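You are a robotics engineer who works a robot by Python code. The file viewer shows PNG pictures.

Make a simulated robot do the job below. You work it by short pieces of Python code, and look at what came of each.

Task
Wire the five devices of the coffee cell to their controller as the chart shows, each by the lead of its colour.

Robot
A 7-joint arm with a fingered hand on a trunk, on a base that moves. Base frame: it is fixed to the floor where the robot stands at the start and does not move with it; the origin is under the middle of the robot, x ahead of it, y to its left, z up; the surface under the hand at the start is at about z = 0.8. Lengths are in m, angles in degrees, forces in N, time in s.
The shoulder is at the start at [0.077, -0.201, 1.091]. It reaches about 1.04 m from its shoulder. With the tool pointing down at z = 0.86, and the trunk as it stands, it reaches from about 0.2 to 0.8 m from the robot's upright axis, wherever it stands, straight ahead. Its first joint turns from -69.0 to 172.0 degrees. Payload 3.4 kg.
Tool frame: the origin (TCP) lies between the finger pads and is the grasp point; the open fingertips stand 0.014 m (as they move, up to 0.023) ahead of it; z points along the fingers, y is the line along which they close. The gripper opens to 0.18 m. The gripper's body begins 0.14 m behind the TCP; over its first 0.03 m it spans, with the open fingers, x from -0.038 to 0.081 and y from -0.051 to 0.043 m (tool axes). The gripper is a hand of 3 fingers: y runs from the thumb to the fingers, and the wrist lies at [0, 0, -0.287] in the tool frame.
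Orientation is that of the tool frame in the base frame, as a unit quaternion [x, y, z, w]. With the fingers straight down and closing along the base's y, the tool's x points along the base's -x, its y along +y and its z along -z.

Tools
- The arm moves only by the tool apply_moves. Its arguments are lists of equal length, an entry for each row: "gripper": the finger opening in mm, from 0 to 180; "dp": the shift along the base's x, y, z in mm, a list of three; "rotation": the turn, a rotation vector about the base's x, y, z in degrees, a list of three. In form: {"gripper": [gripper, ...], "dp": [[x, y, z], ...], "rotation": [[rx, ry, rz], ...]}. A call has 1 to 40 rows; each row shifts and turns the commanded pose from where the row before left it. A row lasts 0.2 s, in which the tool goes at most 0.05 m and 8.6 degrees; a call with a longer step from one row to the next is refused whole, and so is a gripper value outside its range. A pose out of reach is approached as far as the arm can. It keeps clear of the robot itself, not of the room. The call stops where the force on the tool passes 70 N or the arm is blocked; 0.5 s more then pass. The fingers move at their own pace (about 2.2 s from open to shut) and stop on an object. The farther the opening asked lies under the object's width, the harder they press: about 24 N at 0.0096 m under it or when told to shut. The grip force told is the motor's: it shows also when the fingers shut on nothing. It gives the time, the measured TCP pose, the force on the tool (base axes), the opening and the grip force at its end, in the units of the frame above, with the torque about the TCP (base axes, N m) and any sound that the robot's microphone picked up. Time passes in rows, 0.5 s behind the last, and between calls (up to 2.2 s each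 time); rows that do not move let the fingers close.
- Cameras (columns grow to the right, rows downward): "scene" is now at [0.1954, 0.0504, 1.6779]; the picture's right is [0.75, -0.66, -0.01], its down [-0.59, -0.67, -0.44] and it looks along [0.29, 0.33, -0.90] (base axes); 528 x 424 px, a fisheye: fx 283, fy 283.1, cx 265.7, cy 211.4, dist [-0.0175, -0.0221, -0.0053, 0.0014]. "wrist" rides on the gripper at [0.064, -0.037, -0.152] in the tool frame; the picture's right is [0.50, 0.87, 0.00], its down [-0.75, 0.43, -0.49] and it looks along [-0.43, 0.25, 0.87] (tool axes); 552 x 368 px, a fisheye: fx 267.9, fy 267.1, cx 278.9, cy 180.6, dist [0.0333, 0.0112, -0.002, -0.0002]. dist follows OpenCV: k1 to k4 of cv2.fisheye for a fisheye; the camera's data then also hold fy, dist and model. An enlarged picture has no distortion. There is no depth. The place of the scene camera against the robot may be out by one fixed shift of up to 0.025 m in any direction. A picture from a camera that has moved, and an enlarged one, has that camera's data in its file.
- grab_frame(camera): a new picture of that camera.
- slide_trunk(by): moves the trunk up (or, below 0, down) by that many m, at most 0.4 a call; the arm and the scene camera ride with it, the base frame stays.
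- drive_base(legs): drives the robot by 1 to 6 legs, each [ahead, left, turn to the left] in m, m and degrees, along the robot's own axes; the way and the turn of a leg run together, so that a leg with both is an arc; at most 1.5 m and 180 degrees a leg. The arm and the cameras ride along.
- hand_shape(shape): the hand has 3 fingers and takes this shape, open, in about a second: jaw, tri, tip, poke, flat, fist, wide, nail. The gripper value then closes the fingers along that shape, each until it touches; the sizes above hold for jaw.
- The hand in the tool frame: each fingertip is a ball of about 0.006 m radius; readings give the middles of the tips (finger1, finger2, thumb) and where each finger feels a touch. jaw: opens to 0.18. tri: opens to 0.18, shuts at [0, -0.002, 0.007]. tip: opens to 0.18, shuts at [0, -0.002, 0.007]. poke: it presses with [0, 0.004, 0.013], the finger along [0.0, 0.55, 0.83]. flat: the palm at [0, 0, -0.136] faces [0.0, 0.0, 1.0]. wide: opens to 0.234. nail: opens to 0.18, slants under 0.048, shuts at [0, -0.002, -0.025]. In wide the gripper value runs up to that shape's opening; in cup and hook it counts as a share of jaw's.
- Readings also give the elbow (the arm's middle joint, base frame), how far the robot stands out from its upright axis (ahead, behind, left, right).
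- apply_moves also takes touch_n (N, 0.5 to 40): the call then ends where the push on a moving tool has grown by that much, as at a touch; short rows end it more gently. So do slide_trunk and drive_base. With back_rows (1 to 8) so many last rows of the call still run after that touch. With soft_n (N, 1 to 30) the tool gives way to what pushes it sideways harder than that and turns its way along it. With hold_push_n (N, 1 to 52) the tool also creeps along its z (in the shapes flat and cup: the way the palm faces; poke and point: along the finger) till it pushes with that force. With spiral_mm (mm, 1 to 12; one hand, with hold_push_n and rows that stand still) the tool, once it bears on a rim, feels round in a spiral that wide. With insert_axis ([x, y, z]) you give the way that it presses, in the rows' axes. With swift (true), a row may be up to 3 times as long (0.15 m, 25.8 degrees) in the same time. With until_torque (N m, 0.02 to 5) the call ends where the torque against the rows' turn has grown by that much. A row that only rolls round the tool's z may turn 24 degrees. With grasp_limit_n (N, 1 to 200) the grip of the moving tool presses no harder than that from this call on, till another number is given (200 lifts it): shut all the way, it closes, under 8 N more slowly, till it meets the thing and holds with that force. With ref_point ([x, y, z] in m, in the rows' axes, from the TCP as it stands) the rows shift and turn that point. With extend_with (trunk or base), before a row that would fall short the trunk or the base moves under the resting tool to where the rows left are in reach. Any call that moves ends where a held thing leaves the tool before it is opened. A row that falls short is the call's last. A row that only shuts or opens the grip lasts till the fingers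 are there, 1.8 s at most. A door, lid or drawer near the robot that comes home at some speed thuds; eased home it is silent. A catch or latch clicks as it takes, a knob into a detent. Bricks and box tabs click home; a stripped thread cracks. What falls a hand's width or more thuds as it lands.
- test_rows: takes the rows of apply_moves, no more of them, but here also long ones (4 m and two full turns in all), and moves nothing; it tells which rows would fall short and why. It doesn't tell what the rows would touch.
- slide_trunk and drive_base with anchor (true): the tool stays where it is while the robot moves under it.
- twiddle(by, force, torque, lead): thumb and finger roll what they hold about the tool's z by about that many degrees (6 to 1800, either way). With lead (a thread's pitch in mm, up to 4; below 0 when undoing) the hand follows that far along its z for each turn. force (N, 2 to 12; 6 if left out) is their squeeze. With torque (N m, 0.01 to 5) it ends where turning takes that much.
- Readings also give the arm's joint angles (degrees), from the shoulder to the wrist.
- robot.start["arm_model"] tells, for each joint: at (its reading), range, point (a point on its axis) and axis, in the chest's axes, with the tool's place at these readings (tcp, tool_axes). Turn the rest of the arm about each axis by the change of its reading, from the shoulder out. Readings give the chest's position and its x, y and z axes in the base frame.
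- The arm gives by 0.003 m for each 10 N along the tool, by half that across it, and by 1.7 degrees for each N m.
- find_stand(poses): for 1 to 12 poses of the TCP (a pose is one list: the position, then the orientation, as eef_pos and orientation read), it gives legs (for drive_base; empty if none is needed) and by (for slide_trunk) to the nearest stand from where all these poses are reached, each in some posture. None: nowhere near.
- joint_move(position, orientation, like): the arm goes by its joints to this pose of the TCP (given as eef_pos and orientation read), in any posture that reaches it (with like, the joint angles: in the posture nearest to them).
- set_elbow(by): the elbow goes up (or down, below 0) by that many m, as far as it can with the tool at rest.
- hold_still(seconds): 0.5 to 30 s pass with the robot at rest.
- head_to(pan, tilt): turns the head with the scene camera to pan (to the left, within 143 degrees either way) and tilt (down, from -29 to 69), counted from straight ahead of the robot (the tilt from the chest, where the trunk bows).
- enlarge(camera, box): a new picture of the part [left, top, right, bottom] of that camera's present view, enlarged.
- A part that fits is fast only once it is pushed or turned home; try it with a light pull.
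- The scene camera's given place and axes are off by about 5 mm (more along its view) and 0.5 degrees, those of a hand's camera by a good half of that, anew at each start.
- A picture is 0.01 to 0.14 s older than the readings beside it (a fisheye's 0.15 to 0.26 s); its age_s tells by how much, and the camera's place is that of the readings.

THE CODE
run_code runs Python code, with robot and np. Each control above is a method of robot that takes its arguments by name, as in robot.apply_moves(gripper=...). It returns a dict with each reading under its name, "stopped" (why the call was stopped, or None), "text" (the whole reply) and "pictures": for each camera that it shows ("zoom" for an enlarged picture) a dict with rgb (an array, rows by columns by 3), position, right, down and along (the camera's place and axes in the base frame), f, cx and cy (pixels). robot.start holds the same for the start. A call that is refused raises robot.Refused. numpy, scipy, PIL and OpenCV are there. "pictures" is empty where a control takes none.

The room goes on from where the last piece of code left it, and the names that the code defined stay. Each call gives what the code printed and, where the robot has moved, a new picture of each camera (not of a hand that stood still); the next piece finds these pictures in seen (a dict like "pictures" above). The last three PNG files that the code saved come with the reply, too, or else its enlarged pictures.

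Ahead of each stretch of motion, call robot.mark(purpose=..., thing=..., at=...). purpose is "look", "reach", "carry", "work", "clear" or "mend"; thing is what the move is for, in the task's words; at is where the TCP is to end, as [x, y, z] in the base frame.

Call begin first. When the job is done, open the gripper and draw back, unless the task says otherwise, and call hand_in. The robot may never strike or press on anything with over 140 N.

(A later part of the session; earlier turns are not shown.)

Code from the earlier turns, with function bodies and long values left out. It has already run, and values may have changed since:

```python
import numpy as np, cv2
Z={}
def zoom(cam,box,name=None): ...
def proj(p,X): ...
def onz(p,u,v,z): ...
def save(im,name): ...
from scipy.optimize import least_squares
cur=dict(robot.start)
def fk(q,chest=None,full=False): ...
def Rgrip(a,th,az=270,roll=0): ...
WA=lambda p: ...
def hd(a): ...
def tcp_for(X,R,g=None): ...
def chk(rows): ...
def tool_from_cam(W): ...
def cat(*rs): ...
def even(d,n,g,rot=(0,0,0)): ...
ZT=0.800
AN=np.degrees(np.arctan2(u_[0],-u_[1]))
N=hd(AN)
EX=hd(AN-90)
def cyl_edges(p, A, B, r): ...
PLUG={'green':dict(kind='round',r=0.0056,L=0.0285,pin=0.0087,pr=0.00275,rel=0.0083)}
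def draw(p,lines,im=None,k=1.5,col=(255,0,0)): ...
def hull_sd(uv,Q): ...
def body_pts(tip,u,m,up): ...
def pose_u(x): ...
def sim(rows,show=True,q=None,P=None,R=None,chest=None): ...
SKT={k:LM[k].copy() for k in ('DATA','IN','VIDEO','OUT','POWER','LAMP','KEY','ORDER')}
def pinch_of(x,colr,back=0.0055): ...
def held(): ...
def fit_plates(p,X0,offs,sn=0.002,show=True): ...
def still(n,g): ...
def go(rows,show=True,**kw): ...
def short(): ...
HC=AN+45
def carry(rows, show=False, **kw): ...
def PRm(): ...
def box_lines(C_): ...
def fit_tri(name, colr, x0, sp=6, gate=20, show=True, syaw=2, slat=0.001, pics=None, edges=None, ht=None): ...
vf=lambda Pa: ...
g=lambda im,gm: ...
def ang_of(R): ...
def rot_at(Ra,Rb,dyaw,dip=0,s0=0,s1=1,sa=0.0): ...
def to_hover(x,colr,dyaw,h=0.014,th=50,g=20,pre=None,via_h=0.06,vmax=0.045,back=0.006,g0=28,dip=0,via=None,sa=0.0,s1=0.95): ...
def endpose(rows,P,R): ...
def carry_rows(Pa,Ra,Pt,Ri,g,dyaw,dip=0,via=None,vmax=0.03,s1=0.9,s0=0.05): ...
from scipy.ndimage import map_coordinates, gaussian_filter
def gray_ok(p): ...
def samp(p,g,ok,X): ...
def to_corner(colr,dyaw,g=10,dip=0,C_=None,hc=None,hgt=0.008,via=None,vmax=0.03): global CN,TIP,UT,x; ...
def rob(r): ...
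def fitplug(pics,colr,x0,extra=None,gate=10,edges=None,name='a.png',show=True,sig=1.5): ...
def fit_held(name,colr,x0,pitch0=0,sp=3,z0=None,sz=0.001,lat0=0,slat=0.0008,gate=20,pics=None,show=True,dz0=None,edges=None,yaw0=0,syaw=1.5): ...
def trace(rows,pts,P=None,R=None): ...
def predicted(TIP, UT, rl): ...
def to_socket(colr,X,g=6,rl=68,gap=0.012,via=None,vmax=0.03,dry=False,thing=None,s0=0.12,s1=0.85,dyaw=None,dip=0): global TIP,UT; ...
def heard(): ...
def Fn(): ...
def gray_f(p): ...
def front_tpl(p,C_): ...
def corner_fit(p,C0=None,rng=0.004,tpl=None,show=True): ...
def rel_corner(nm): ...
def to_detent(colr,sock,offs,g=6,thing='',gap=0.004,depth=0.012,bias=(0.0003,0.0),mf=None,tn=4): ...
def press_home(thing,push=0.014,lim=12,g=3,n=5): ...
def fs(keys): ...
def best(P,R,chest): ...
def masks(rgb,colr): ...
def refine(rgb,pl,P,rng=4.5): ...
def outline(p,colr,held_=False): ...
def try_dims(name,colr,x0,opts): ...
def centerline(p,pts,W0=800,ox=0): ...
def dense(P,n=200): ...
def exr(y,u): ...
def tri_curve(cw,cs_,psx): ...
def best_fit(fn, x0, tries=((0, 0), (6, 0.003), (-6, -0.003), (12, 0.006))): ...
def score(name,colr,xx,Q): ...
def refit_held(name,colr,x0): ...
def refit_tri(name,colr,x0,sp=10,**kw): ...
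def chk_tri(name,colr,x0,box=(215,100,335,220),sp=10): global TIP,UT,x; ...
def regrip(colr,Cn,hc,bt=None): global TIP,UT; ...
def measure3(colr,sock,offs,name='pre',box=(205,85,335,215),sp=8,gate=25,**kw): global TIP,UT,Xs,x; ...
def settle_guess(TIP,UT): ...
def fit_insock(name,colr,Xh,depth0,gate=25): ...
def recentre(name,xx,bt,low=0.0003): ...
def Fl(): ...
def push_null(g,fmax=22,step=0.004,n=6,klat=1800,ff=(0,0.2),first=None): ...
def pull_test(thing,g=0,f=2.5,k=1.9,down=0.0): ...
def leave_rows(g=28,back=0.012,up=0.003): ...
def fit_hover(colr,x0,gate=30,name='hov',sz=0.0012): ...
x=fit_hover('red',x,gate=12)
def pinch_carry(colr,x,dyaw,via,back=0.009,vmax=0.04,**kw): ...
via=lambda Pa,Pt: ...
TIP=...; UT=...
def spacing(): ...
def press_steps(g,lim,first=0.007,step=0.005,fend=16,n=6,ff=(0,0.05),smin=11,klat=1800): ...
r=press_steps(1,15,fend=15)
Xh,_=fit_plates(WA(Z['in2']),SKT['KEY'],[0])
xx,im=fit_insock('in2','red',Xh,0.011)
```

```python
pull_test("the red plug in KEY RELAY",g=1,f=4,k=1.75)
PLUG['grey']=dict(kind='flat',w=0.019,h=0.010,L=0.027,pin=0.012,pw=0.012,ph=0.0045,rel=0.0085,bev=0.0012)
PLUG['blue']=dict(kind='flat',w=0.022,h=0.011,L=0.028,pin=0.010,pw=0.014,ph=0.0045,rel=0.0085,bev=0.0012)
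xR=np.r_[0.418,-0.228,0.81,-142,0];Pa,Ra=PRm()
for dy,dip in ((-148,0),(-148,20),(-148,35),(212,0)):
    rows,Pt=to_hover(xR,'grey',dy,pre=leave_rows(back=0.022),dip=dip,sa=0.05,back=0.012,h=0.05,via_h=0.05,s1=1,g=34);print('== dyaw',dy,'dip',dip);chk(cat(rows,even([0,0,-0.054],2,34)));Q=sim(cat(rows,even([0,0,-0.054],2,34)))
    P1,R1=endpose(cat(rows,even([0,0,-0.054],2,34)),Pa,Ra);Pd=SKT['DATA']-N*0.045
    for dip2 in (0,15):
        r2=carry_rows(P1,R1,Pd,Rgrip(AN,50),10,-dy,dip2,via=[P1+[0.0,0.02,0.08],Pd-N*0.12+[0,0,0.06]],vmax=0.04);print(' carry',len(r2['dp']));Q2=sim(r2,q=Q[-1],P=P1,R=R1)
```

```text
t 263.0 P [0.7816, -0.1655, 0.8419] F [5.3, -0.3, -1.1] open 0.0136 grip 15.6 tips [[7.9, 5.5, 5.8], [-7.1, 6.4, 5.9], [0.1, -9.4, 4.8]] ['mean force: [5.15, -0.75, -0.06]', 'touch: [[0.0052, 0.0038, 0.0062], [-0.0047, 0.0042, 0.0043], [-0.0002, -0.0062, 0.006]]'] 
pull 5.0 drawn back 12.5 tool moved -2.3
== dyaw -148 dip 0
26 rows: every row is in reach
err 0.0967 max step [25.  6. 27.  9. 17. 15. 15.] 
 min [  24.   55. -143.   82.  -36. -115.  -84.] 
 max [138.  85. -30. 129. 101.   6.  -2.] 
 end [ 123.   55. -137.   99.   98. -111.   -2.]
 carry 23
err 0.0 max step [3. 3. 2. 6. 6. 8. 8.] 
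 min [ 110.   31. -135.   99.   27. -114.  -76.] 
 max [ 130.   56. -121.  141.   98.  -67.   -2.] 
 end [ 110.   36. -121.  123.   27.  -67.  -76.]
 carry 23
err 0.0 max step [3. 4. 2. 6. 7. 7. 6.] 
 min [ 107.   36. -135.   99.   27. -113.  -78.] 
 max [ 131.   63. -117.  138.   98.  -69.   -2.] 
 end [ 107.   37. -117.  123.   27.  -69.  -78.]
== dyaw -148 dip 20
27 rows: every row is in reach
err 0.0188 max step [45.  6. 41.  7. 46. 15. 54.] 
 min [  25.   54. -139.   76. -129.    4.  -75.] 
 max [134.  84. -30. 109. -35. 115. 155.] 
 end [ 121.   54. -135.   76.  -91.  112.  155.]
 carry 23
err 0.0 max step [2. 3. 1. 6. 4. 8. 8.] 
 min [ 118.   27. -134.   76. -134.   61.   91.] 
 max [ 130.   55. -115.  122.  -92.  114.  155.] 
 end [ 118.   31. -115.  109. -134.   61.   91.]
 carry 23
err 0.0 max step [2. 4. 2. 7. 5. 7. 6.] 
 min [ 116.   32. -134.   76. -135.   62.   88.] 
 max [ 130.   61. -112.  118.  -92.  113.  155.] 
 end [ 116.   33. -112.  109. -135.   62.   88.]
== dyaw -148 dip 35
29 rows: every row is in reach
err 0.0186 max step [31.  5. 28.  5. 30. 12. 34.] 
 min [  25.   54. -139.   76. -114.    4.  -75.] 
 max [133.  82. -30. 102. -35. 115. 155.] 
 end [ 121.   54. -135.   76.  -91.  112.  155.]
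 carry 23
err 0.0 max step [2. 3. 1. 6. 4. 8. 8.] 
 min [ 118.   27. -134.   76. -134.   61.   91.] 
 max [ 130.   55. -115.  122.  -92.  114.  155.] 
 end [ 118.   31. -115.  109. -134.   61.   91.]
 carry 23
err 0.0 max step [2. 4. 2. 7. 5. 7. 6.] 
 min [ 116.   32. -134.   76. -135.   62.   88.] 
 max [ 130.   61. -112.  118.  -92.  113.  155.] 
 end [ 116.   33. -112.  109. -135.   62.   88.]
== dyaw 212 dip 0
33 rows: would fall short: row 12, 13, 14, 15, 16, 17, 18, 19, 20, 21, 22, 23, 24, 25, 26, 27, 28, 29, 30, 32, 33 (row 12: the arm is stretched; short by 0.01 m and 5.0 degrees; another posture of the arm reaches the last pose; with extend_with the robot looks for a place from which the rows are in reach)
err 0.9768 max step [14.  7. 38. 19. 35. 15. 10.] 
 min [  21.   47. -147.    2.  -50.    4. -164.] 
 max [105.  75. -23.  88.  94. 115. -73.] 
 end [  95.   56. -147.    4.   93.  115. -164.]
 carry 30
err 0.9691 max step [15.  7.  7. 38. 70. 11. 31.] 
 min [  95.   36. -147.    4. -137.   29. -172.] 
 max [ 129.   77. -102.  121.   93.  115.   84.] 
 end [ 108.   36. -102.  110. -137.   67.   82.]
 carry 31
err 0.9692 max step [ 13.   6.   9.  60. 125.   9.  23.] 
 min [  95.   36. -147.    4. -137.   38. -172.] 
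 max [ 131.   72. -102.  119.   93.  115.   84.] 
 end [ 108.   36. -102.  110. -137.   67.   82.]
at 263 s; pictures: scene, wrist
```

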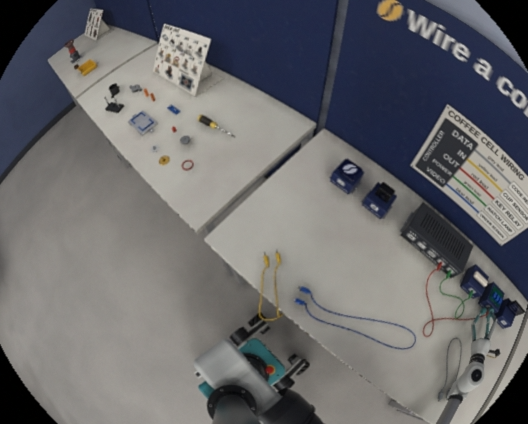

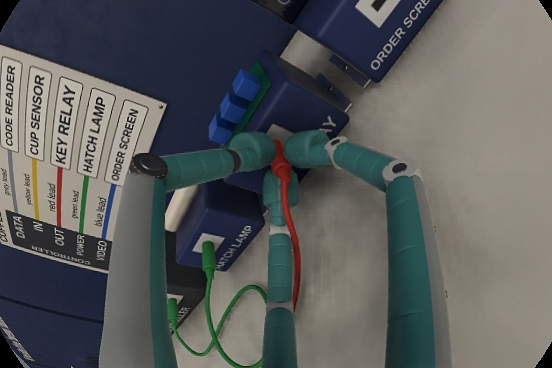

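```python
rows,Pt=to_hover(xR,'grey',-148,pre=leave_rows(back=0.022),dip=10,sa=0.05,back=0.012,h=0.05,via_h=0.05,s1=1,g=34)
t=robot.test_rows(**rows);print(t['text'][:1500]);print(cur['elbow'],cur['joint angles'])
Q=sim(rows);print(np.round(Q[::2]));print(np.round([fk(q,None,True)[2][3] for q in Q[::2]],2))
```

```text
every row is in reach
fingertips at the last pose, as now bent (base frame): [[0.432, -0.205, 0.862], [0.442, -0.218, 0.862], [0.43, -0.217, 0.874]]
[0.1504, -0.2323, 0.9727] [32.7, 71.0, -37.2, 83.6, -36.4, 4.8, -72.7]
err 0.0343 max step [37.  6. 42. 10. 25. 15. 18.] 
 min [  25.   55. -141.   82.  -36. -115.  -94.] 
 max [138.  86. -30. 130. 101.   6.  -3.] 
 end [ 131.   55. -139.  100.  101. -115.   -3.]
[[  33.   70.  -37.   82.  -36.    6.  -73.]
 [  29.   76.  -36.   87.  -35.    4.  -71.]
 [  83.   85.  -99.  100.  -11.  -13.  -81.]
 [  90.   86. -102.  116.   11.  -41.  -94.]
 [  92.   84.  -99.  124.   19.  -65.  -89.]
 [  93.   80.  -96.  128.   26.  -86.  -81.]
 [  95.   76.  -94.  130.   34. -104.  -71.]
 [ 100.   72.  -97.  129.   44. -115.  -57.]
 [ 123.   68. -120.  127.   62. -115.  -38.]
 [ 137.   61. -138.  122.   79. -115.  -23.]
 [ 137.   58. -141.  114.   90. -115.  -13.]
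 [ 134.   56. -140.  105.   98. -115.   -6.]
 [ 131.   55. -139.  100.  101. -115.   -3.]]
[[ 0.15 -0.23  0.97]
 [ 0.13 -0.24  0.99]
 [ 0.13 -0.26  1.07]
 [ 0.13 -0.26  1.08]
 [ 0.15 -0.25  1.08]
 [ 0.17 -0.25  1.08]
 [ 0.2  -0.24  1.08]
 [ 0.22 -0.23  1.09]
 [ 0.24 -0.22  1.14]
 [ 0.25 -0.2   1.2 ]
 [ 0.27 -0.19  1.21]
 [ 0.28 -0.18  1.2 ]
 [ 0.29 -0.18  1.19]]
at 263 s; pictures: scene, wrist
```

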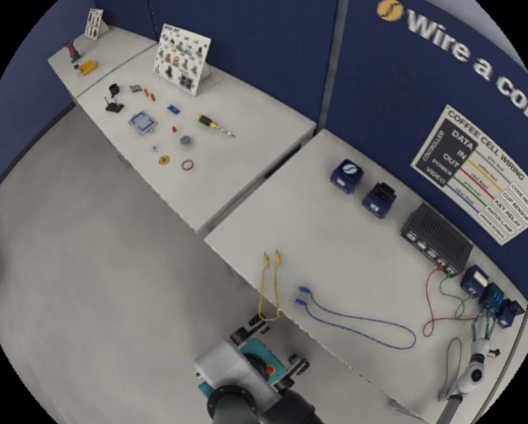

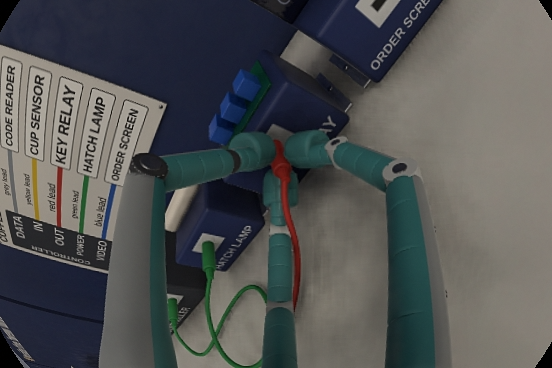

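```python
Pa,Ra=PRm();pre=cat(even(N*0.002,1,28),even(-N*0.022+[0,0,0.003],2,28))
robot.mark(purpose="clear",thing="red plug in KEY RELAY",at=list(Pa-N*0.02))
go(pre,False);short()
Z['r2done']=zoom('wrist',[205,75,335,205]);Xh,_=fit_plates(WA(Z['r2done']),SKT['KEY'],[0]);xx,im=fit_insock('r2done','red',Xh,0.012);save(im,'b.png')
Pa,Ra=PRm();Pt=tcp_for(pinch_of(xR,'grey',0.012),Rgrip(-142,50))+[0,0,0.03]
rows,Pt=to_hover(xR,'grey',-148,dip=20,sa=0.05,back=0.012,h=0.03,s1=0.95,g=34,via=[Pa-N*0.06+[0,0,0.06],Pt+[0,0,0.06]])
if chk(cat(rows,even([0,0,-0.034],2,34))):
    robot.mark(purpose="reach",thing="first plug of the grey lead",at=list(Pt-[0,0,0.03]))
    go(cat(rows,still(1,34)),False);short();print(cur['joint angles'],cur['elbow'])
    Z['hov']=zoom('wrist',[225,105,375,255]);save(cv2.resize(Z['hov']['rgb'],None,fx=1.5,fy=1.5,interpolation=cv2.INTER_CUBIC),'a.png')
```

```text
t 264.8 P [0.7584, -0.1682, 0.8459] F [0.2, 0.0, 0.0] open 0.0296 grip 0.1 tips [[17.6, 9.9, 7.0], [-17.4, 11.0, 6.5], [0.5, -20.9, 6.3]] [] 
socket [ 0.803  -0.1641  0.8395] n 0.7824 spacing 1.0 rot [-0.05  0.01 -0.08] pts [[15, 6, 10, 8]] med mm 0.006
fit [ 0.8151 -0.1628  0.8397  5.9704 -0.2021] sd [0.0007 0.0003 0.0003 0.9466 1.0812] n [271] extra [-0.   0.5  0.  -0.   0. ]
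 depth mm 12.1 yaw 0.2 pitch -0.2
26 rows: every row is in reach
 t 270.4 P [0.4417, -0.2126, 0.8509] F [-0.3, -0.5, 0.3] open 0.0349 grip 0.1 tips [[21.1, 11.6, 7.0], [-20.4, 11.5, 7.8], [0.3, -24.0, 7.1]] [] 
[125.7, 55.0, -136.2, 78.2, -90.9, 115.3, 154.5] [0.2993, -0.1755, 1.1755]
at 270 s; pictures: scene, wrist, b.png, a.png
```

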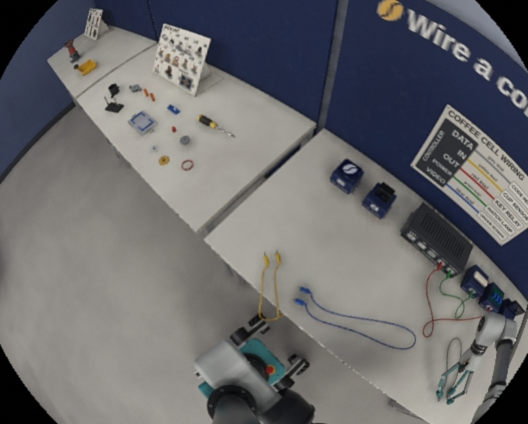

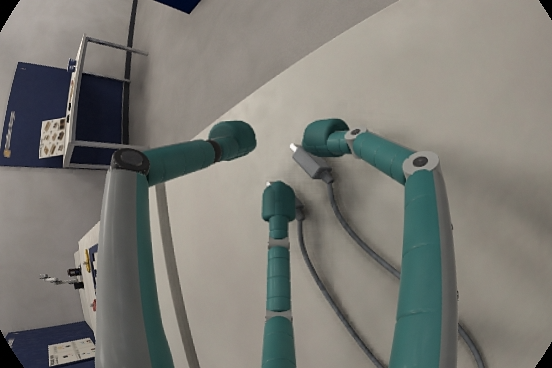

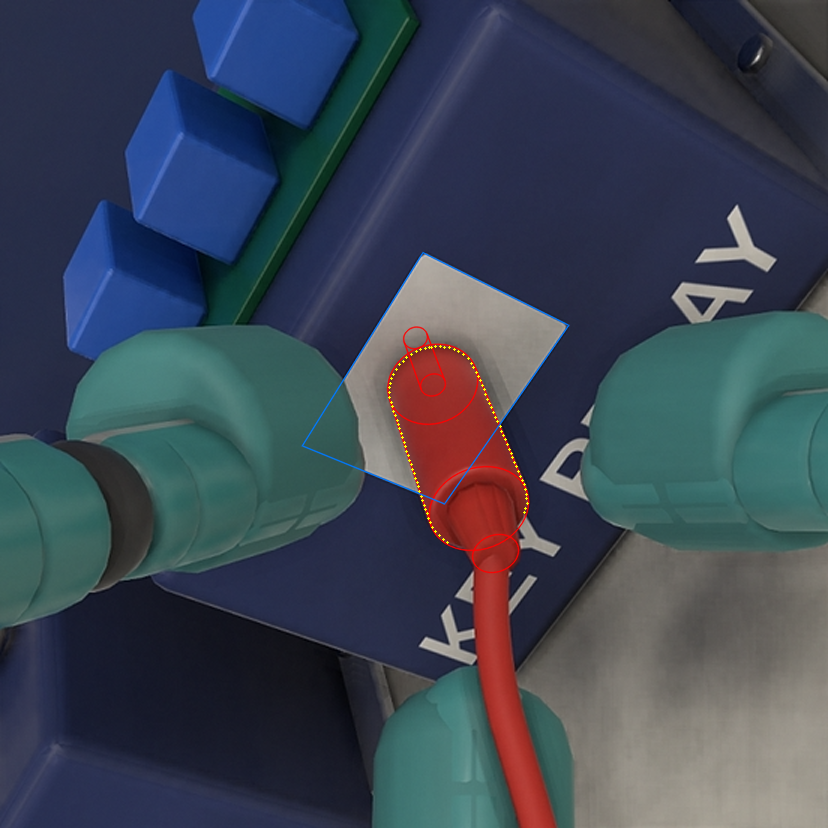

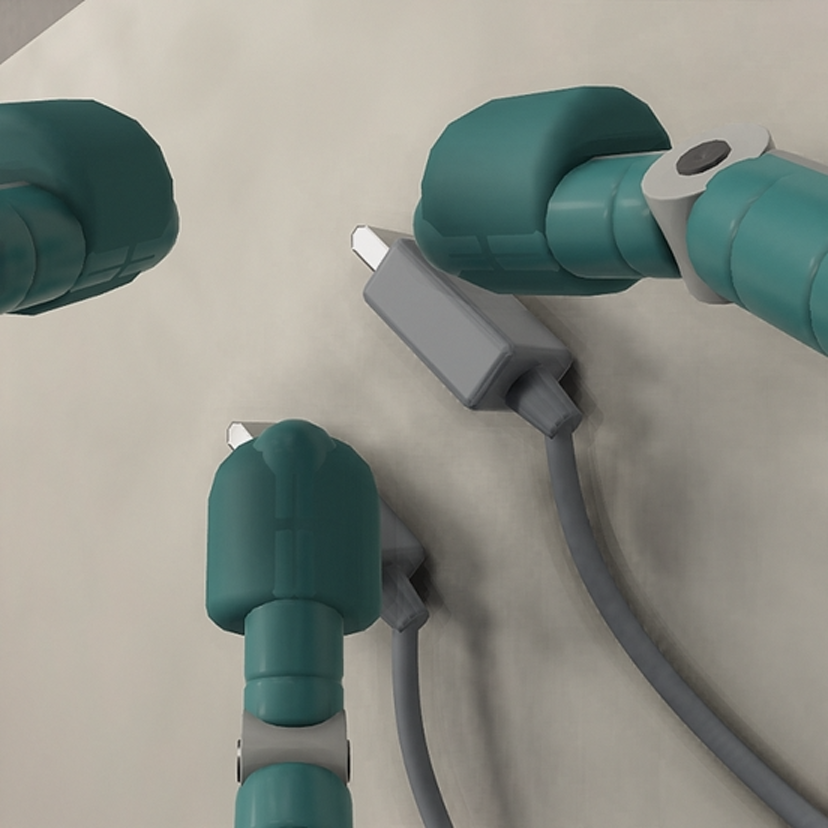

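```python
from scipy.spatial import ConvexHull
def frame(x):
    u,up=pose_u(x);s=np.cross(up,u);return u,s,up   # s: along the width (left), up: across the thickness
def finger_mask(rgb,k=9):
    f=cv2.GaussianBlur(rgb,(0,0),0.8).astype(np.float32)/255;hsv=cv2.cvtColor(f,cv2.COLOR_RGB2HSV);h,s,v=hsv[...,0],hsv[...,1],hsv[...,2]
    fg=((h>150)&(h<198)&(s>0.25)&(v>0.06)).astype(np.uint8);fg=cv2.morphologyEx(fg,cv2.MORPH_OPEN,np.ones((3,3),np.uint8));fg=cv2.morphologyEx(fg,cv2.MORPH_CLOSE,np.ones((9,9),np.uint8))
    return cv2.dilate(fg,np.ones((k,k),np.uint8))>0
def box_edges(c,ax,hs,b,cam):
    # visible edges of a rounded box: list of (A,B,is_silhouette)
    out=[]
    for i in range(3):
        j,k=(i+1)%3,(i+2)%3
        for sj in(1,-1):
            for sk in(1,-1):
                e=c+ax[j]*sj*(hs[j]-b)+ax[k]*sk*(hs[k]-b);v=cam-e
                vj=v@ax[j]*sj;vk=v@ax[k]*sk
                if vj<=0 and vk<=0: continue
                if vj>0 and vk>0: n=(ax[j]*sj+ax[k]*sk)/np.sqrt(2);sil=False
                else:
                    n=(-vk*ax[j]*sj+vj*ax[k]*sk) if vj>0 else (vk*ax[j]*sj-vj*ax[k]*sk);n/=np.linalg.norm(n);sil=True
                out.append((e+n*b-ax[i]*(hs[i]-b*1.3),e+n*b+ax[i]*(hs[i]-b*1.3),sil,(i,sj,sk)))
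    return out
def flat_edges(x,m,cam):
    u,s,up=frame(x);F=x[:3]-u*m['pin'];ch=m.get('ch',0.0012)
    E=[(*e,0) for e in box_edges(F-u*m['L']/2,[u,s,up],[m['L']/2,m['w']/2,m['h']/2],m['bev'],cam)]
    for A,B,sil,key in box_edges(F+u*(m['pin']-ch)/2,[u,s,up],[(m['pin']-ch)/2,m['pw']/2,m['ph']/2],0.0001,cam):
        if key[0]==0: E.append((A,B,sil,key,1))
    for A,B,sil,key in box_edges(x[:3]-u*0.001,[u,s,up],[0.001,m['pw']/2-ch*0.7,m['ph']/2-ch*0.7],0.0001,cam):
        if sil and ((key[0]==1 and key[2]==1) or (key[0]==2 and key[1]==1)): E.append((A,B,sil,key,2))
    return E
def flat_lines(p,x,m): return [np.array([e[0],e[1]]) for e in flat_edges(x,m,np.array(p['position']))]
def prep(p):
    f=cv2.GaussianBlur(p['rgb'].astype(np.float32),(0,0),1.0);return np.log(f+25),finger_mask(p['rgb'])
def edge_obs(p,pre,x,m,R,inner=True,behind=None):
    L,fm=pre;cam=np.array(p['position']);u,s,up=frame(x);H,W=fm.shape
    body=proj(p,body_pts(x[:3],u,m,up));Bk=x[:3]-u*(m['pin']+m['L'])
    rel=proj(p,np.concatenate(cyl_edges(p,Bk+u*0.0003,Bk-u*(m['rel']+0.004),0.0046)[2:]));relfront=(cam-Bk)@u<0
    obs=[]
    for A,B,sil,key,part in flat_edges(x,m,cam):
        if not sil and not inner: continue
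        a,b=proj(p,np.array([A,B]));ln=np.linalg.norm(b-a)
        if ln<5: continue
        ts=(np.arange(int(ln/4))+0.5)/int(ln/4);q=a+ts[:,None]*(b-a);n=np.array([-(b-a)[1],(b-a)[0]])/ln
        ok=(q[:,0]>R+1)&(q[:,1]>R+1)&(q[:,0]<W-R-2)&(q[:,1]<H-R-2)
        qi=np.clip(q.round().astype(int),0,[W-1,H-1]);occ=fm[qi[:,1],qi[:,0]]
        if behind is not None: occ&=~behind(q)
        ok&=~occ
        if part: ok&=hull_sd(body,q)>3
        elif relfront: ok&=hull_sd(rel,q)>0
        rs=np.arange(-R,R+0.01,0.5);d=(b-a)/ln
        for t,q_ in zip(ts[ok],q[ok]):
            XY=q_+rs[:,None,None]*n+np.array([-1.5,0,1.5])[None,:,None]*d
            V=np.stack([map_coordinates(L[...,c],[XY[...,1],XY[...,0]],order=1).mean(1) for c in range(3)],-1)
            D=np.gradient(V,axis=0);G_=np.sqrt(D.mean(1)**2+6*((D-D.mean(1,keepdims=True))**2).sum(1))
            sc=np.minimum(G_,0.04+G_*0.2)*np.exp(-(rs/R)**2);k=int(sc[1:-1].argmax())+1
            while 0<k<len(rs)-1 and max(G_[k-1],G_[k+1])>G_[k]: k+=1 if G_[k+1]>G_[k-1] else -1
            if k in(0,len(rs)-1) or G_[k]<0.006: continue
            o=0.5*(G_[k-1]-G_[k+1])/(G_[k-1]-2*G_[k]+G_[k+1]-1e-12)
            obs.append((key,part,q_+n*(rs[k]+o*0.5),1.0 if sil else 0.4))
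    return obs
def edge_res(p,obs,x,m):
    E={(e[3],e[4]):proj(p,np.array(e[:2])) for e in flat_edges(x,m,np.array(p['position']))};r=[]
    for key,part,q,w in obs:
        if (key,part) not in E: r.append(0);continue
        a,b=E[key,part];d=(b-a)/np.linalg.norm(b-a);r.append(((q-a)[0]*-d[1]+(q-a)[1]*d[0])*w)
    return np.array(r)
def fit_flat(pics,colr,x0,extra=None,Rs=(12,7,4,3),dims=(),show=True,behind=None,sig=1.0):
    m=dict(PLUG[colr]);y=np.r_[np.array(x0,float),[m[k] for k in dims]];pres=[prep(p) for p in pics];y0=y.copy()
    mm=lambda y:{**m,**dict(zip(dims,y[6:]))}
    for R in Rs:
        O=[edge_obs(p,pr,y[:6],mm(y),R,behind=behind) for p,pr in zip(pics,pres)];sg=max(sig,R/4)
        def res(v):
            o=[rob(edge_res(p,ob,v[:6],mm(v))/sg)*min(1,np.sqrt(40/max(len(ob),1))) for p,ob in zip(pics,O)]
            return np.concatenate(o+[np.array(extra(v[:6],pose_u(v[:6])[0]) if extra else []),(v[:3]-y0[:3])/0.01,(v[3:6]-y0[3:6])/20,(v[6:]-y0[6:])/0.003])
        s=least_squares(res,y,x_scale=[.001]*3+[1]*3+[.001]*len(dims),max_nfev=12);y=s.x
    cov=np.linalg.pinv(s.jac.T@s.jac);ims=[];sc=0
    for p,ob in zip(pics,O):
        im=draw(p,flat_lines(p,y[:6],mm(y)));r=edge_res(p,ob,y[:6],mm(y));sc+=np.exp(-r**2/2).sum() if len(r) else 0
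        for o_ in ob: cv2.circle(im,(int((o_[2][0]+.5)*1.5),int((o_[2][1]+.5)*1.5)),1,(255,255,0),-1)
        ims.append(im)
    if show: print('flat fit',np.round(y,4),'\n sd',np.round(np.sqrt(np.diag(cov)),4),'n',[len(o) for o in O],'score',round(sc),'extra',np.round(extra(y[:6],pose_u(y[:6])[0]),1) if extra else '')
    return y,ims,sc
p=WA(Z['hov']);k=828/552
top=[onz(p,(a+.5)/k-.5,(b+.5)/k-.5,ZT+0.0185) for a,b in ((363,293),(397,243),(513,345),(470,408))]
f_=(top[0]+top[1])/2;r_=(top[2]+top[3])/2;a=np.degrees(np.arctan2(*(f_-r_)[1::-1]));print(np.linalg.norm(f_-r_),np.linalg.norm(top[2]-top[3]),a)
PLUG['grey'].update(pin=0.010,bev=0.001)
x0=np.r_[f_[:2]+hd(a)[:2]*0.010,ZT+0.0095,a,0,90]
y,ims,sc=fit_flat([p],'grey',x0,lambda v,u:[(v[2]-ZT-0.0095)/0.0005,v[4]/0.3,(v[5]-90)/0.3],dims=('L','w','h','pin','pw','ph'))
save(cv2.resize(ims[0][180:480,320:620],None,fx=3,fy=3,interpolation=cv2.INTER_CUBIC),'a.png')
```

```text
0.025300223439331897 0.010839930483510339 -140.41139078619798
flat fit [   0.4172   -0.2264    0.8095 -141.7252    0.0052   90.0307    0.0267    0.0174    0.0111    0.0093    0.0112    0.0039] 
 sd [0.0003 0.0006 0.0005 0.5003 0.2954 0.2876 0.0003 0.0005 0.0002 0.0005 0.0012 0.0003] n [110] score 106 extra [-0.   0.   0.1]
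at 270 s; pictures: a.png
```

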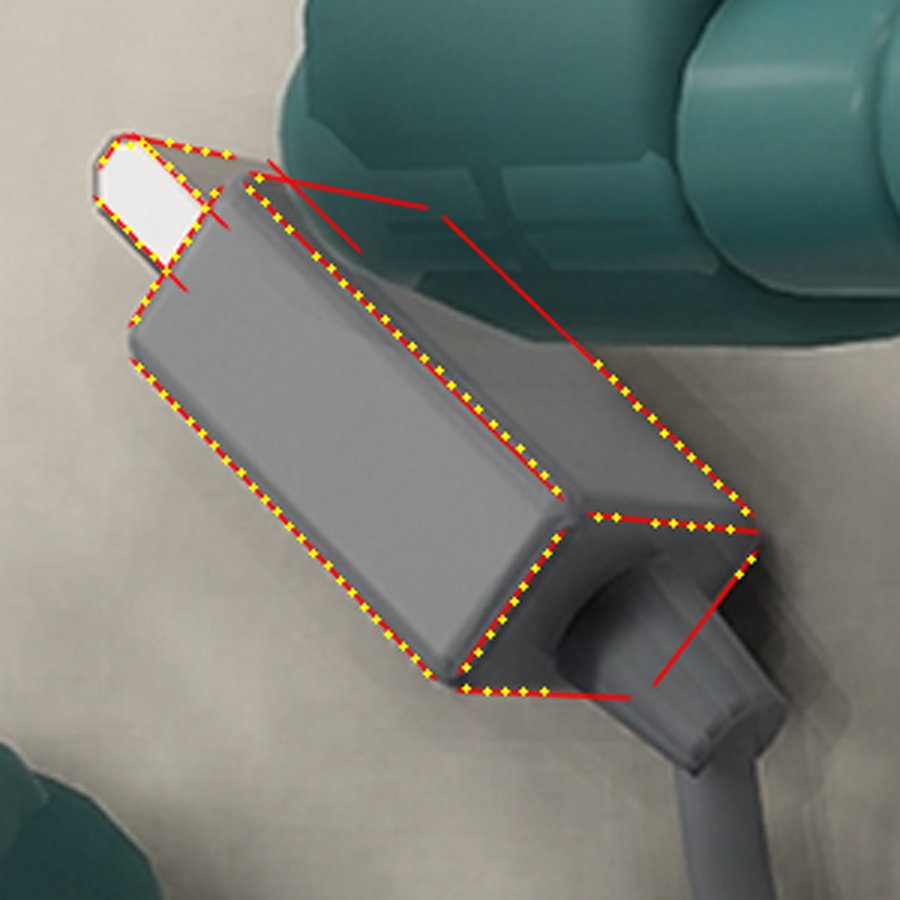

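```python
PLUG['grey'].update(L=0.0268,w=0.0178,h=0.0110,pin=0.0095,pw=0.012,ph=0.0043)
def tip_rows(y,colr,side,g,name='hov',th=50):
    # side=+1: the left finger tips the plug to the right; -1: the right finger tips it to the left
    m=PLUG[colr];Pc,Rc=tool_from_cam(Z[name]);Rg=Rgrip(y[3],th);l_=hd(y[3]+90)*side
    ft=np.array(cur['fingertips']);f=(ft[0]*[1,1,1]+ft[1]*[-1,1,1])/2*[-side,1,1]
    mid=y[:3]-hd(y[3])*(m['pin']+m['L']/2);mid[2]=ZT
    a=np.arctan2(m['h'],m['w']);hc_=m['w']-0.0028
    p0=mid+l_*(m['h']/2+0.0085)+[0,0,hc_]
    cx=-m['h']/2+m['h']*np.cos(a)-hc_*np.sin(a)+0.006*np.cos(a);cz=m['h']*np.sin(a)+hc_*np.cos(a)+0.006*np.sin(a)
    p1=mid+l_*(m['h']/2+0.005)+[0,0,hc_];p2=mid+l_*cx+[0,0,cz-0.0015];p3=p2-l_*0.004
    T=[q-Rg.apply(f) for q in (p0,p1,p2,p3)];rv=np.degrees((Rg*Rc.inv()).as_rotvec())
    d=T[0]-Pc;n=max(1,int(np.ceil(np.linalg.norm(rv)/7)))
    return cat(even([d[0],d[1],d[2]*0.3],n,g,rv),even([0,0,d[2]*0.7],2,g),even(T[1]-T[0],1,g),even(T[2]-T[1],2,g),even(T[3]-T[2],1,g),still(1,g)),T[3]
rows,Pe=tip_rows(y,'grey',1,34);print(np.round(rows['dp'],1))
if chk(cat(rows,even([0,0,-0.02],1,34))):
    robot.mark(purpose="work",thing="grey plug: tip it onto its wide side",at=list(Pe))
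    go(rows,False,touch_n=4);short()
    Z['hov']=zoom('wrist',[230,105,360,235]);save(cv2.resize(Z['hov']['rgb'],None,fx=1.5,fy=1.5,interpolation=cv2.INTER_CUBIC),'a.png')
```

```text
[[-11.6   2.2  -6.8]
 [  0.    0.   -7.9]
 [  0.    0.   -7.9]
 [ -2.2   2.7   0. ]
 [ -2.9   3.7   2.6]
 [ -2.9   3.7   2.6]
 [ -2.5   3.1   0. ]
 [  0.    0.    0. ]]
9 rows: every row is in reach
 t 272.8 P [0.4191, -0.1952, 0.8327] F [0.5, 0.7, -0.2] open 0.0349 grip 0.1 tips [[21.1, 11.6, 7.0], [-20.2, 10.9, 7.1], [0.3, -24.0, 7.1]] []
at 273 s; pictures: scene, wrist, a.png
```

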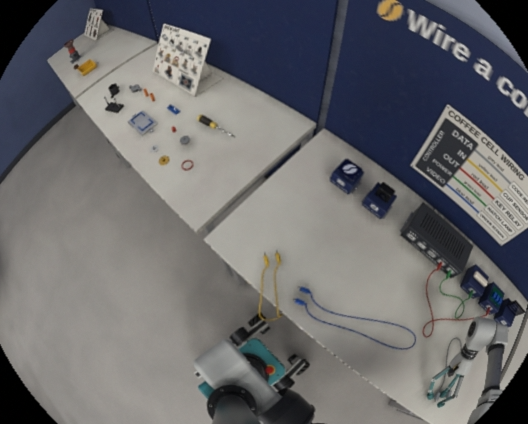

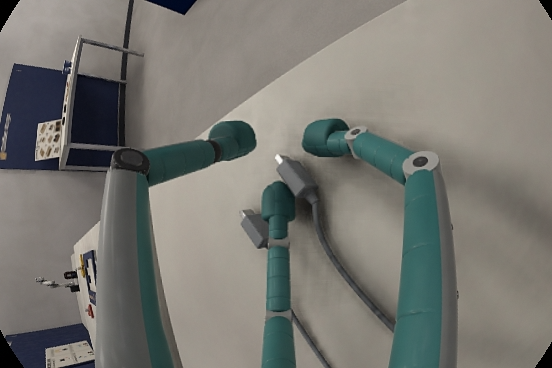

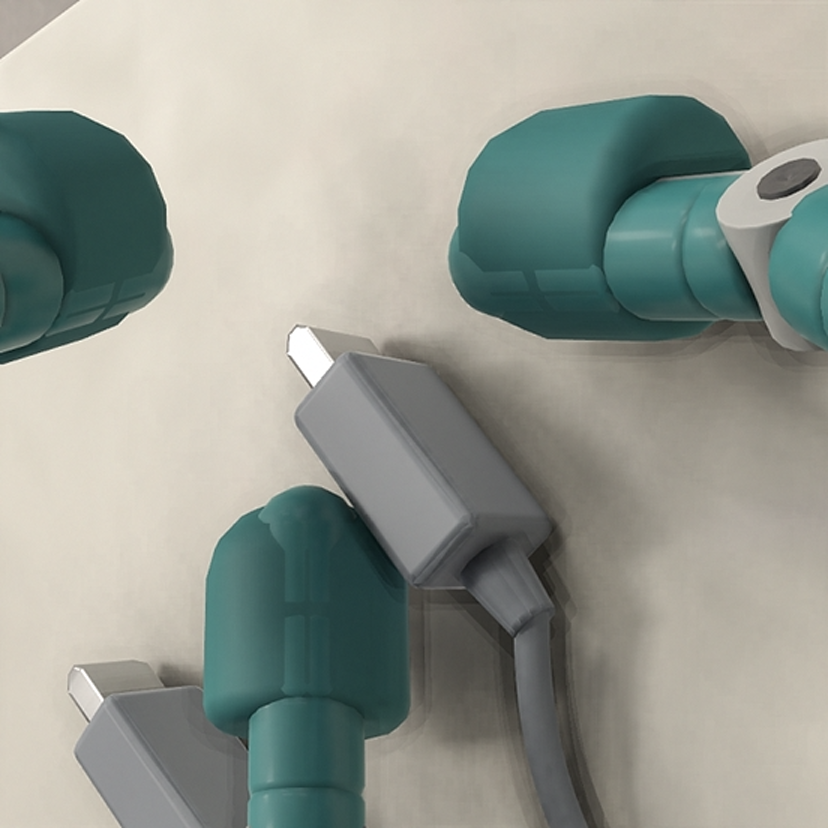

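```python
p=WA(Z['hov'])
def init_top(p,quad,colr,z,roll):
    k=828/p['rgb'].shape[1];top=[onz(p,(a+.5)/k-.5,(b+.5)/k-.5,ZT+z) for a,b in quad];m=PLUG[colr]
    f_=(top[0]+top[1])/2;r_=(top[2]+top[3])/2;a=np.degrees(np.arctan2(*(f_-r_)[1::-1]));c=(f_+r_)/2
    return np.r_[c[:2]+hd(a)[:2]*(m['pin']+m['L']/2),ZT+(m['w'] if roll else m['h'])/2,a,0,roll]
x0=init_top(p,((295,418),(345,355),(470,518),(415,585)),'grey',0.0175,90)
y2,ims,sc=fit_flat([p],'grey',x0,lambda v,u:[(v[2]-ZT-0.009)/0.001,v[4]/1,(v[5]-90)/15])
Pc,Rc=tool_from_cam(p);F2=Pc+Rc.apply(cur['fingertips'][1]);mid=y2[:3]-hd(y2[3])*0.023;mid0=y[:3]-hd(y[3])*0.023
print('plug moved left',(mid-mid0)@hd(y[3]+90)*1000,'finger rel. plug: along,left,z',(F2-mid)@hd(y2[3])*1000,(F2-mid)@hd(y2[3]+90)*1000,(F2[2]-ZT)*1000)
save(ims[0],'a.png')
```

```text
flat fit [   0.4063   -0.212     0.8106 -146.7358   -0.6592   93.1916] 
 sd [0.0002 0.0004 0.0005 0.3636 0.6137 0.4711] n [142] score 124 extra [ 1.6 -0.7  0.2]
plug moved left -16.04268281118985 finger rel. plug: along,left,z 1.430137971646761 12.3607180663449 20.27456564464225
at 273 s; pictures: a.png
```

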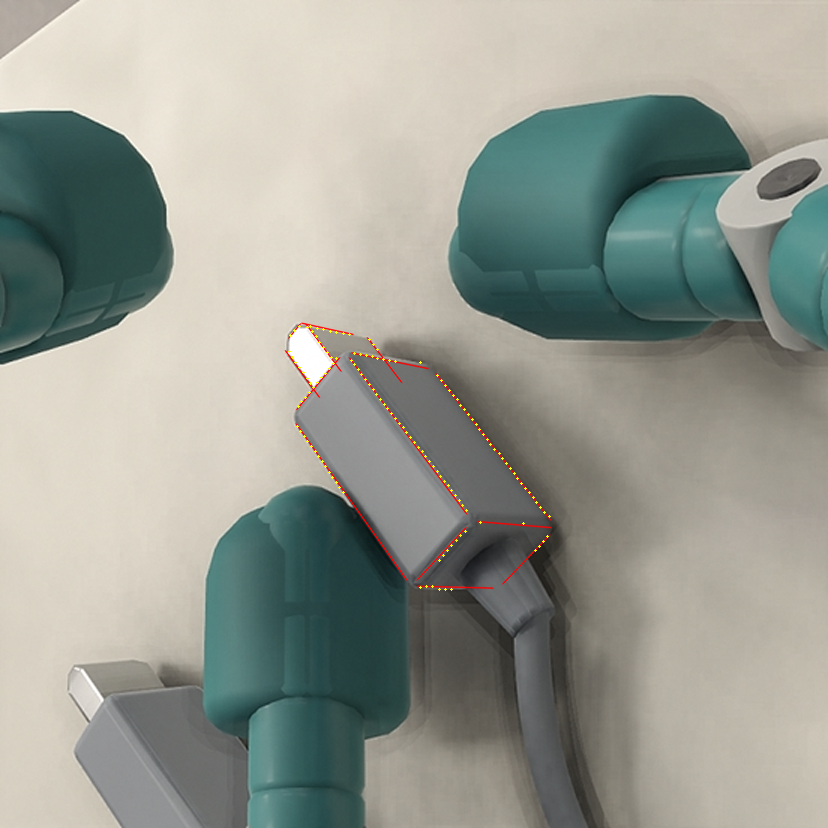

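```python
PLUG['grey'].update(w=0.0188)
y2,ims,sc=fit_flat([p],'grey',y2,lambda v,u:[(v[2]-ZT-0.0095)/0.001,v[4]/0.3,(v[5]-90)/0.5],dims=('L','w','h','pin','pw','ph'))
save(cv2.resize(ims[0][290:650,250:610],None,fx=2.4,fy=2.4,interpolation=cv2.INTER_CUBIC),'a.png')
```

```text
flat fit [   0.406    -0.2129    0.8095 -147.0945   -0.1053   90.5804    0.0276    0.0167    0.0113    0.0089    0.0113    0.004 ] 
 sd [0.0004 0.0008 0.001  0.4126 0.2922 0.4361 0.0003 0.0003 0.0002 0.0003 0.0008 0.0004] n [147] score 126 extra [ 0.  -0.4  1.2]
at 273 s; pictures: a.png
```

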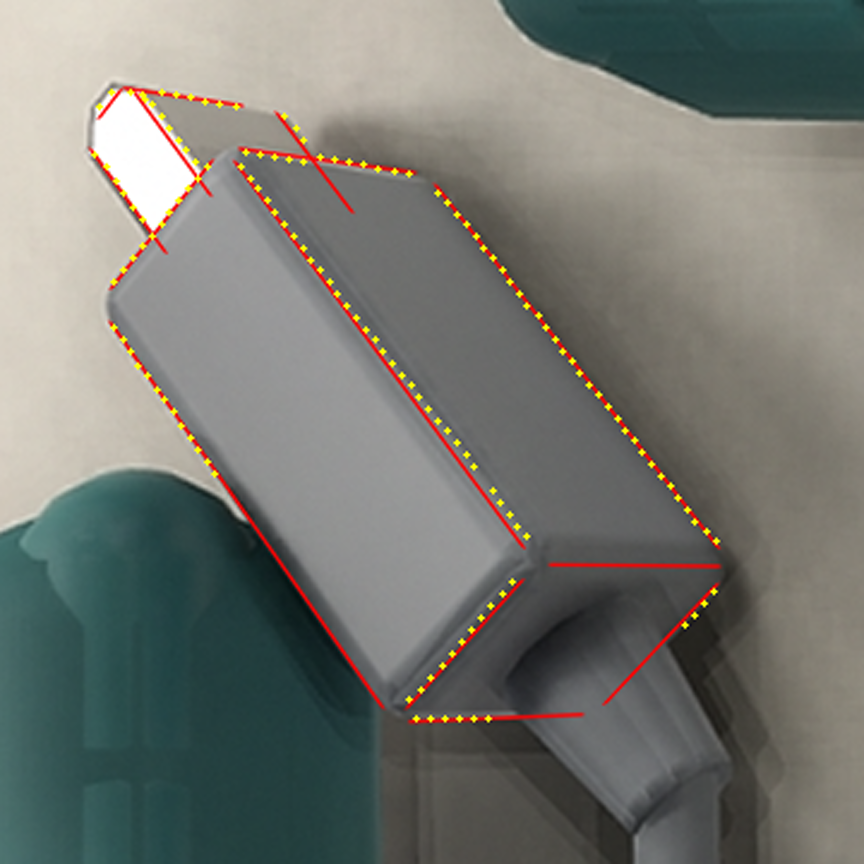

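```python
PLUG['grey'].update(L=0.0274,w=0.017,h=0.0112,pin=0.0095,pw=0.012,ph=0.0043)
def topple(y,colr,side,g,name='hov',th=50,rise=0.0,drag=0.016,extra=0.0004):
    m=PLUG[colr];Pc,Rc=tool_from_cam(Z[name]);Rg=Rgrip(y[3],th);l_=hd(y[3]+90)*side;u=hd(y[3])
    ft=np.array(cur['fingertips']);f=(ft[0]*[1,1,1]+ft[1]*[-1,1,1])/2*[-side,1,1]
    top=y[:3]-u*(m['pin']+m['L']/2)+[0,0,m['w']/2]
    c=top-l_*0.002+l_*0.0024-u*0.0034+[0,0,0.0068]
    T0=c-Rg.apply(f)+[0,0,0.003];rv=np.degrees((Rg*Rc.inv()).as_rotvec());d=T0-Pc;n=max(1,int(np.ceil(np.linalg.norm(rv)/7)),int(np.ceil(np.linalg.norm(d)/0.012)))
    robot.mark(purpose="work",thing=f"{colr} plug: tip it onto its wide side",at=list(T0-l_*drag))
    first=cat(even([0,0,d[2]],1,g),even([d[0],d[1],0],n,g,rv)) if d[2]>0 else cat(even([d[0],d[1],d[2]*0.6],n,g,rv),even([0,0,d[2]*0.4],1,g))
    go(cat(first,even([0,0,-0.006],4,g)),False,touch_n=1.0);short();print('rest height vs plan',round((PRm()[0][2]-T0[2]+0.003)*1000,1))
    go(cat(even(-l_*0.002+[0,0,-extra],1,g),even(-l_*(drag-0.002),3,g),still(1,g)),False);short()
    Z[name]=zoom('wrist',[230,105,360,235]);save(cv2.resize(Z[name]['rgb'],None,fx=1.5,fy=1.5,interpolation=cv2.INTER_CUBIC),'a.png')
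topple(y2[:6],'grey',1,34)
```

```text
t 275.0 P [0.4159, -0.1823, 0.8385] F [0.1, 0.8, 0.0] open 0.0352 grip 0.2 tips [[21.1, 11.6, 7.0], [-20.2, 10.9, 7.1], [0.3, -24.0, 7.1]] ['touch: [-, [-0.0176, 0.0142, 0.0142], -]'] stopped in row 7: the force on the tool changed by as much as was asked; the commanded pose now lies on the row's line, as far along as the tool got
rest height vs plan 0.2
 t 276.2 P [0.4076, -0.1689, 0.8385] F [0.7, -0.6, 0.9] open 0.0346 grip 0.1 tips [[21.1, 11.6, 7.0], [-20.1, 11.7, 8.1], [0.3, -24.0, 7.1]] ['touch: [-, [-0.0268, 0.0195, 0.0073], -]']
at 276 s; pictures: scene, wrist, a.png
```

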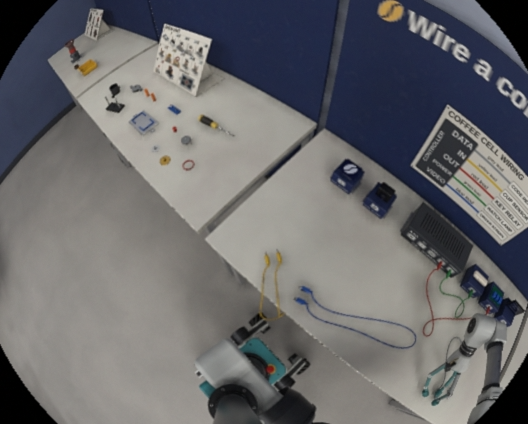

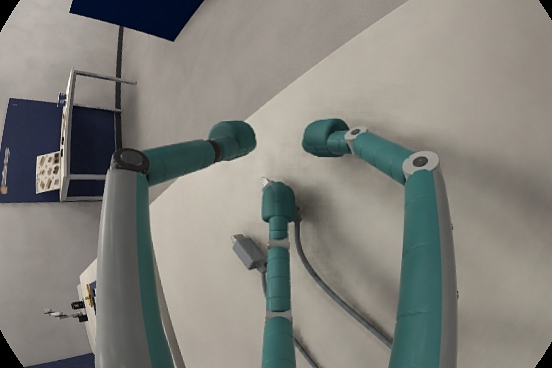

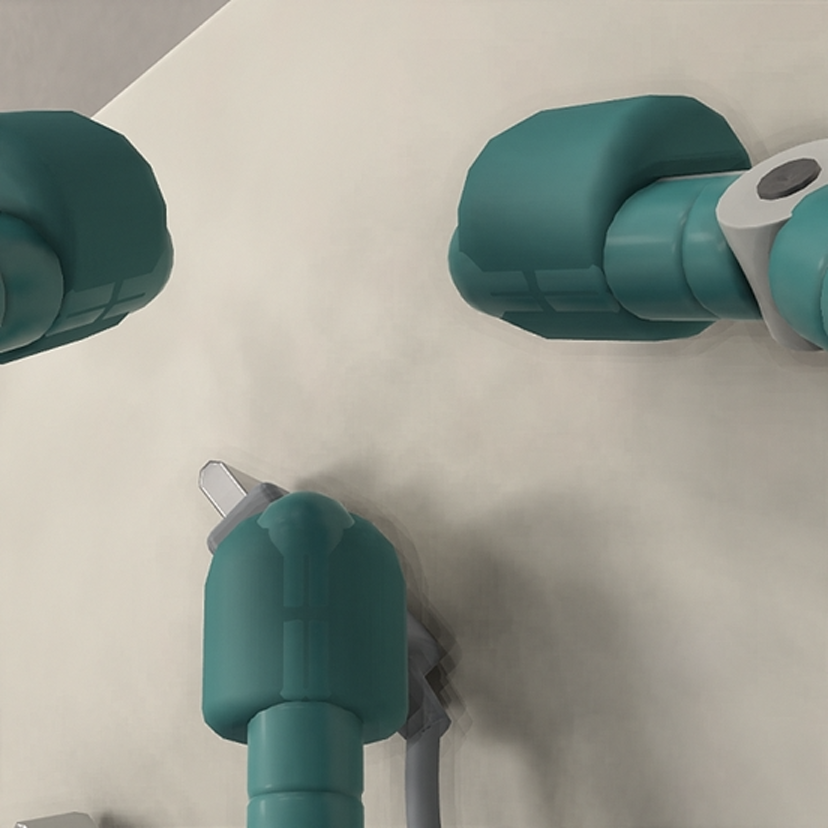

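```python
l_=hd(y2[3]+90)
robot.mark(purpose="mend",thing="grey plug: tip it onto its wide side",at=list(PRm()[0]+l_*0.025))
go(cat(even([0,0,0.004],1,34),even(l_*0.025,2,34),still(1,34)),False);short()
Z['hov']=zoom('wrist',[230,105,360,235]);p=WA(Z['hov'])
x0=y2[:6].copy();x0[:3]-=l_*0.013
def best_flat(p,colr,x0,extra,offs=(0,0.003,-0.003,0.006,-0.006),Rs=(14,8,4,3),**kw):
    l_=hd(x0[3]+90);res=[]
    for o in offs:
        y=np.array(x0,float);y[:3]+=l_*o;res.append(fit_flat([p],colr,y,extra,Rs=Rs,show=False,**kw))
    y=max(res,key=lambda t:t[2])[0];return fit_flat([p],colr,y,extra,Rs=(4,3),**kw)
on_edge=lambda colr:(lambda v,u:[(v[2]-ZT-PLUG[colr]['w']/2)/0.001,v[4]/0.3,(v[5]-90)/0.5])
on_flat=lambda colr:(lambda v,u:[(v[2]-ZT-PLUG[colr]['h']/2)/0.001,v[4]/0.3,v[5]/0.5])
y3,ims,sc=best_flat(p,'grey',x0,on_edge('grey'));save(ims[0],'a.png')
```

```text
t 277.5 P [0.4198, -0.1914, 0.8418] F [0.4, 0.1, 0.4] open 0.0351 grip 0.0 tips [[21.1, 11.6, 7.0], [-20.5, 11.4, 6.9], [0.3, -24.0, 7.1]] [] 
flat fit [   0.4024   -0.2087    0.8075 -148.7379    0.0125   90.1209] 
 sd [0.0003 0.0005 0.0007 0.3777 0.2838 0.4121] n [68] score 56 extra [-1.   0.   0.2]
at 277 s; pictures: scene, wrist, a.png
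```

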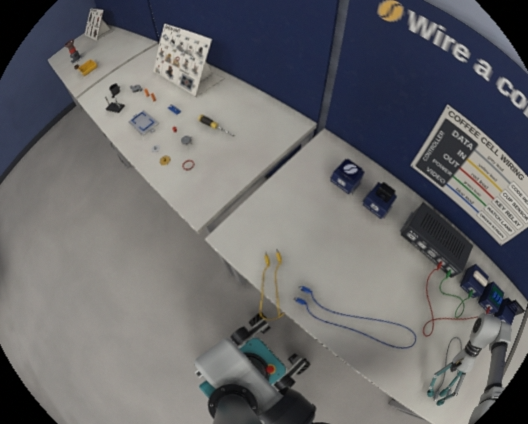

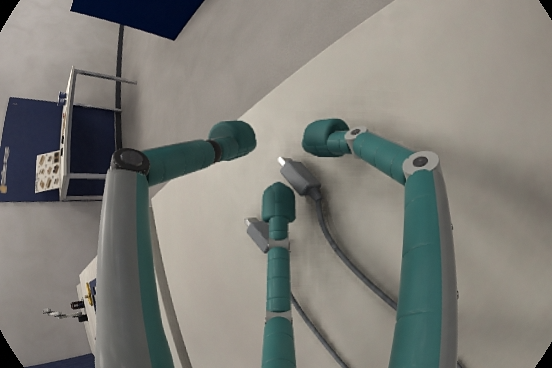

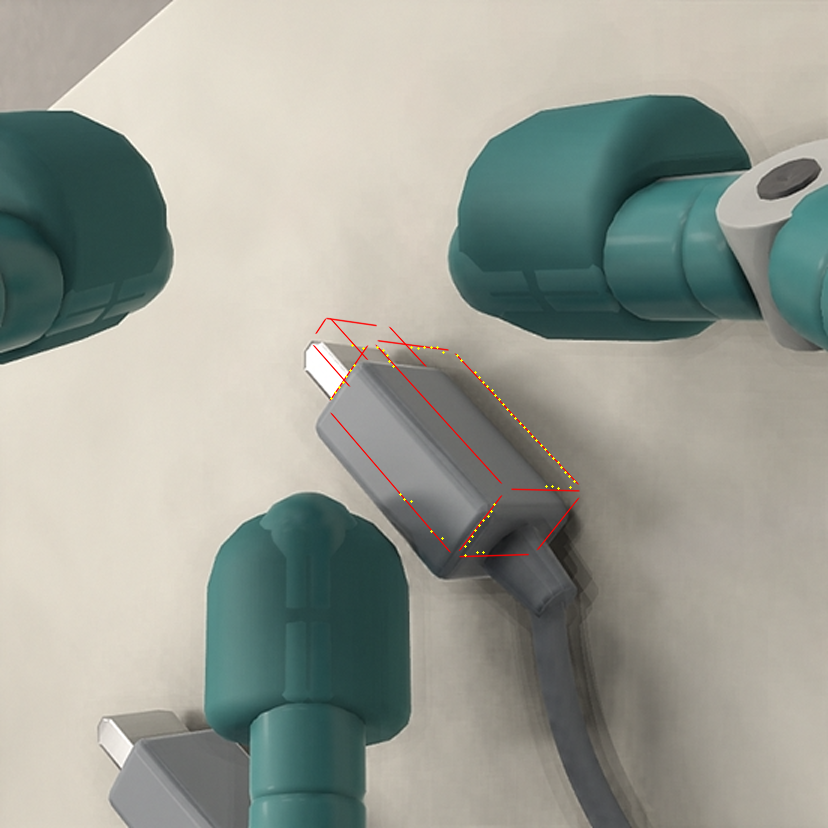

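```python
def coarse(p,colr,x0,heads=range(-15,16,3),span=60,top=4,rolls=(0,),pitches=(0,)):
    m=PLUG[colr];f=np.log(cv2.GaussianBlur(p['rgb'].astype(np.float32),(0,0),1.6)+25);fm=finger_mask(p['rgb'],13)
    gy,gx=np.gradient(f,axis=(0,1));Gs=[]
    for c_ in (gx,gy):
        mu=c_.mean(2,keepdims=True);Gs.append(np.concatenate([mu,(c_-mu)*2.4],2))
    H,W=fm.shape;sh=np.arange(-span,span+1,2);SX,SY=np.meshgrid(sh,sh);out=[];cam=np.array(p['position'])
    for dh in heads:
      for dr in rolls:
        for dp_ in pitches:
            y=np.array(x0,float);mid=y[:3]-pose_u(y)[0]*(m['pin']+m['L']/2);y[3]+=dh;y[5]+=dr;y[4]+=dp_;y[:3]=mid+pose_u(y)[0]*(m['pin']+m['L']/2);S=np.zeros(SX.shape)
            body=proj(p,body_pts(y[:3],pose_u(y)[0],m,pose_u(y)[1]))
            for A,B,sil,key,part in flat_edges(y,m,cam):
                a,b=proj(p,np.array([A,B]));ln=np.linalg.norm(b-a)
                if ln<6: continue
                n=np.array([-(b-a)[1],(b-a)[0]])/ln;D=np.minimum(np.linalg.norm(Gs[0]*n[0]+Gs[1]*n[1],axis=2),0.05);D[fm]=0.012
                for t in (np.arange(int(ln/6))+.5)/int(ln/6):
                    q=a+t*(b-a)
                    if part and hull_sd(body,q[None])[0]<2: continue
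                    S+=D[np.clip(np.round(q[1]+SY).astype(int),0,H-1),np.clip(np.round(q[0]+SX).astype(int),0,W-1)]*(1 if sil else 0.6)
            i=np.unravel_index(S.argmax(),S.shape);c0=proj(p,mid);X=onz(p,c0[0]+SX[i],c0[1]+SY[i],mid[2]);y[:3]+=X-mid;out.append((S.max(),y))
    return [y for s,y in sorted(out,key=lambda t:-t[0])[:top]]
def best_flat(p,colr,x0,extra,**kw):
    ck={k:kw.pop(k) for k in ('heads','span','rolls','pitches') if k in kw}
    res=[fit_flat([p],colr,y,extra,Rs=(7,4,3),show=False,**kw) for y in coarse(p,colr,x0,**ck)]
    y=max(res,key=lambda t:t[2])[0];return fit_flat([p],colr,y,extra,Rs=(4,3),**kw)
y3,ims,sc=best_flat(p,'grey',x0,on_edge('grey'));save(ims[0],'a.png')
```

```text
flat fit [   0.4049   -0.2102    0.8092 -148.3474   -0.179    89.7286] 
 sd [0.0002 0.0004 0.0006 0.2983 0.2837 0.3692] n [158] score 134 extra [ 0.7 -0.6 -0.5]
at 277 s; pictures: a.png
```

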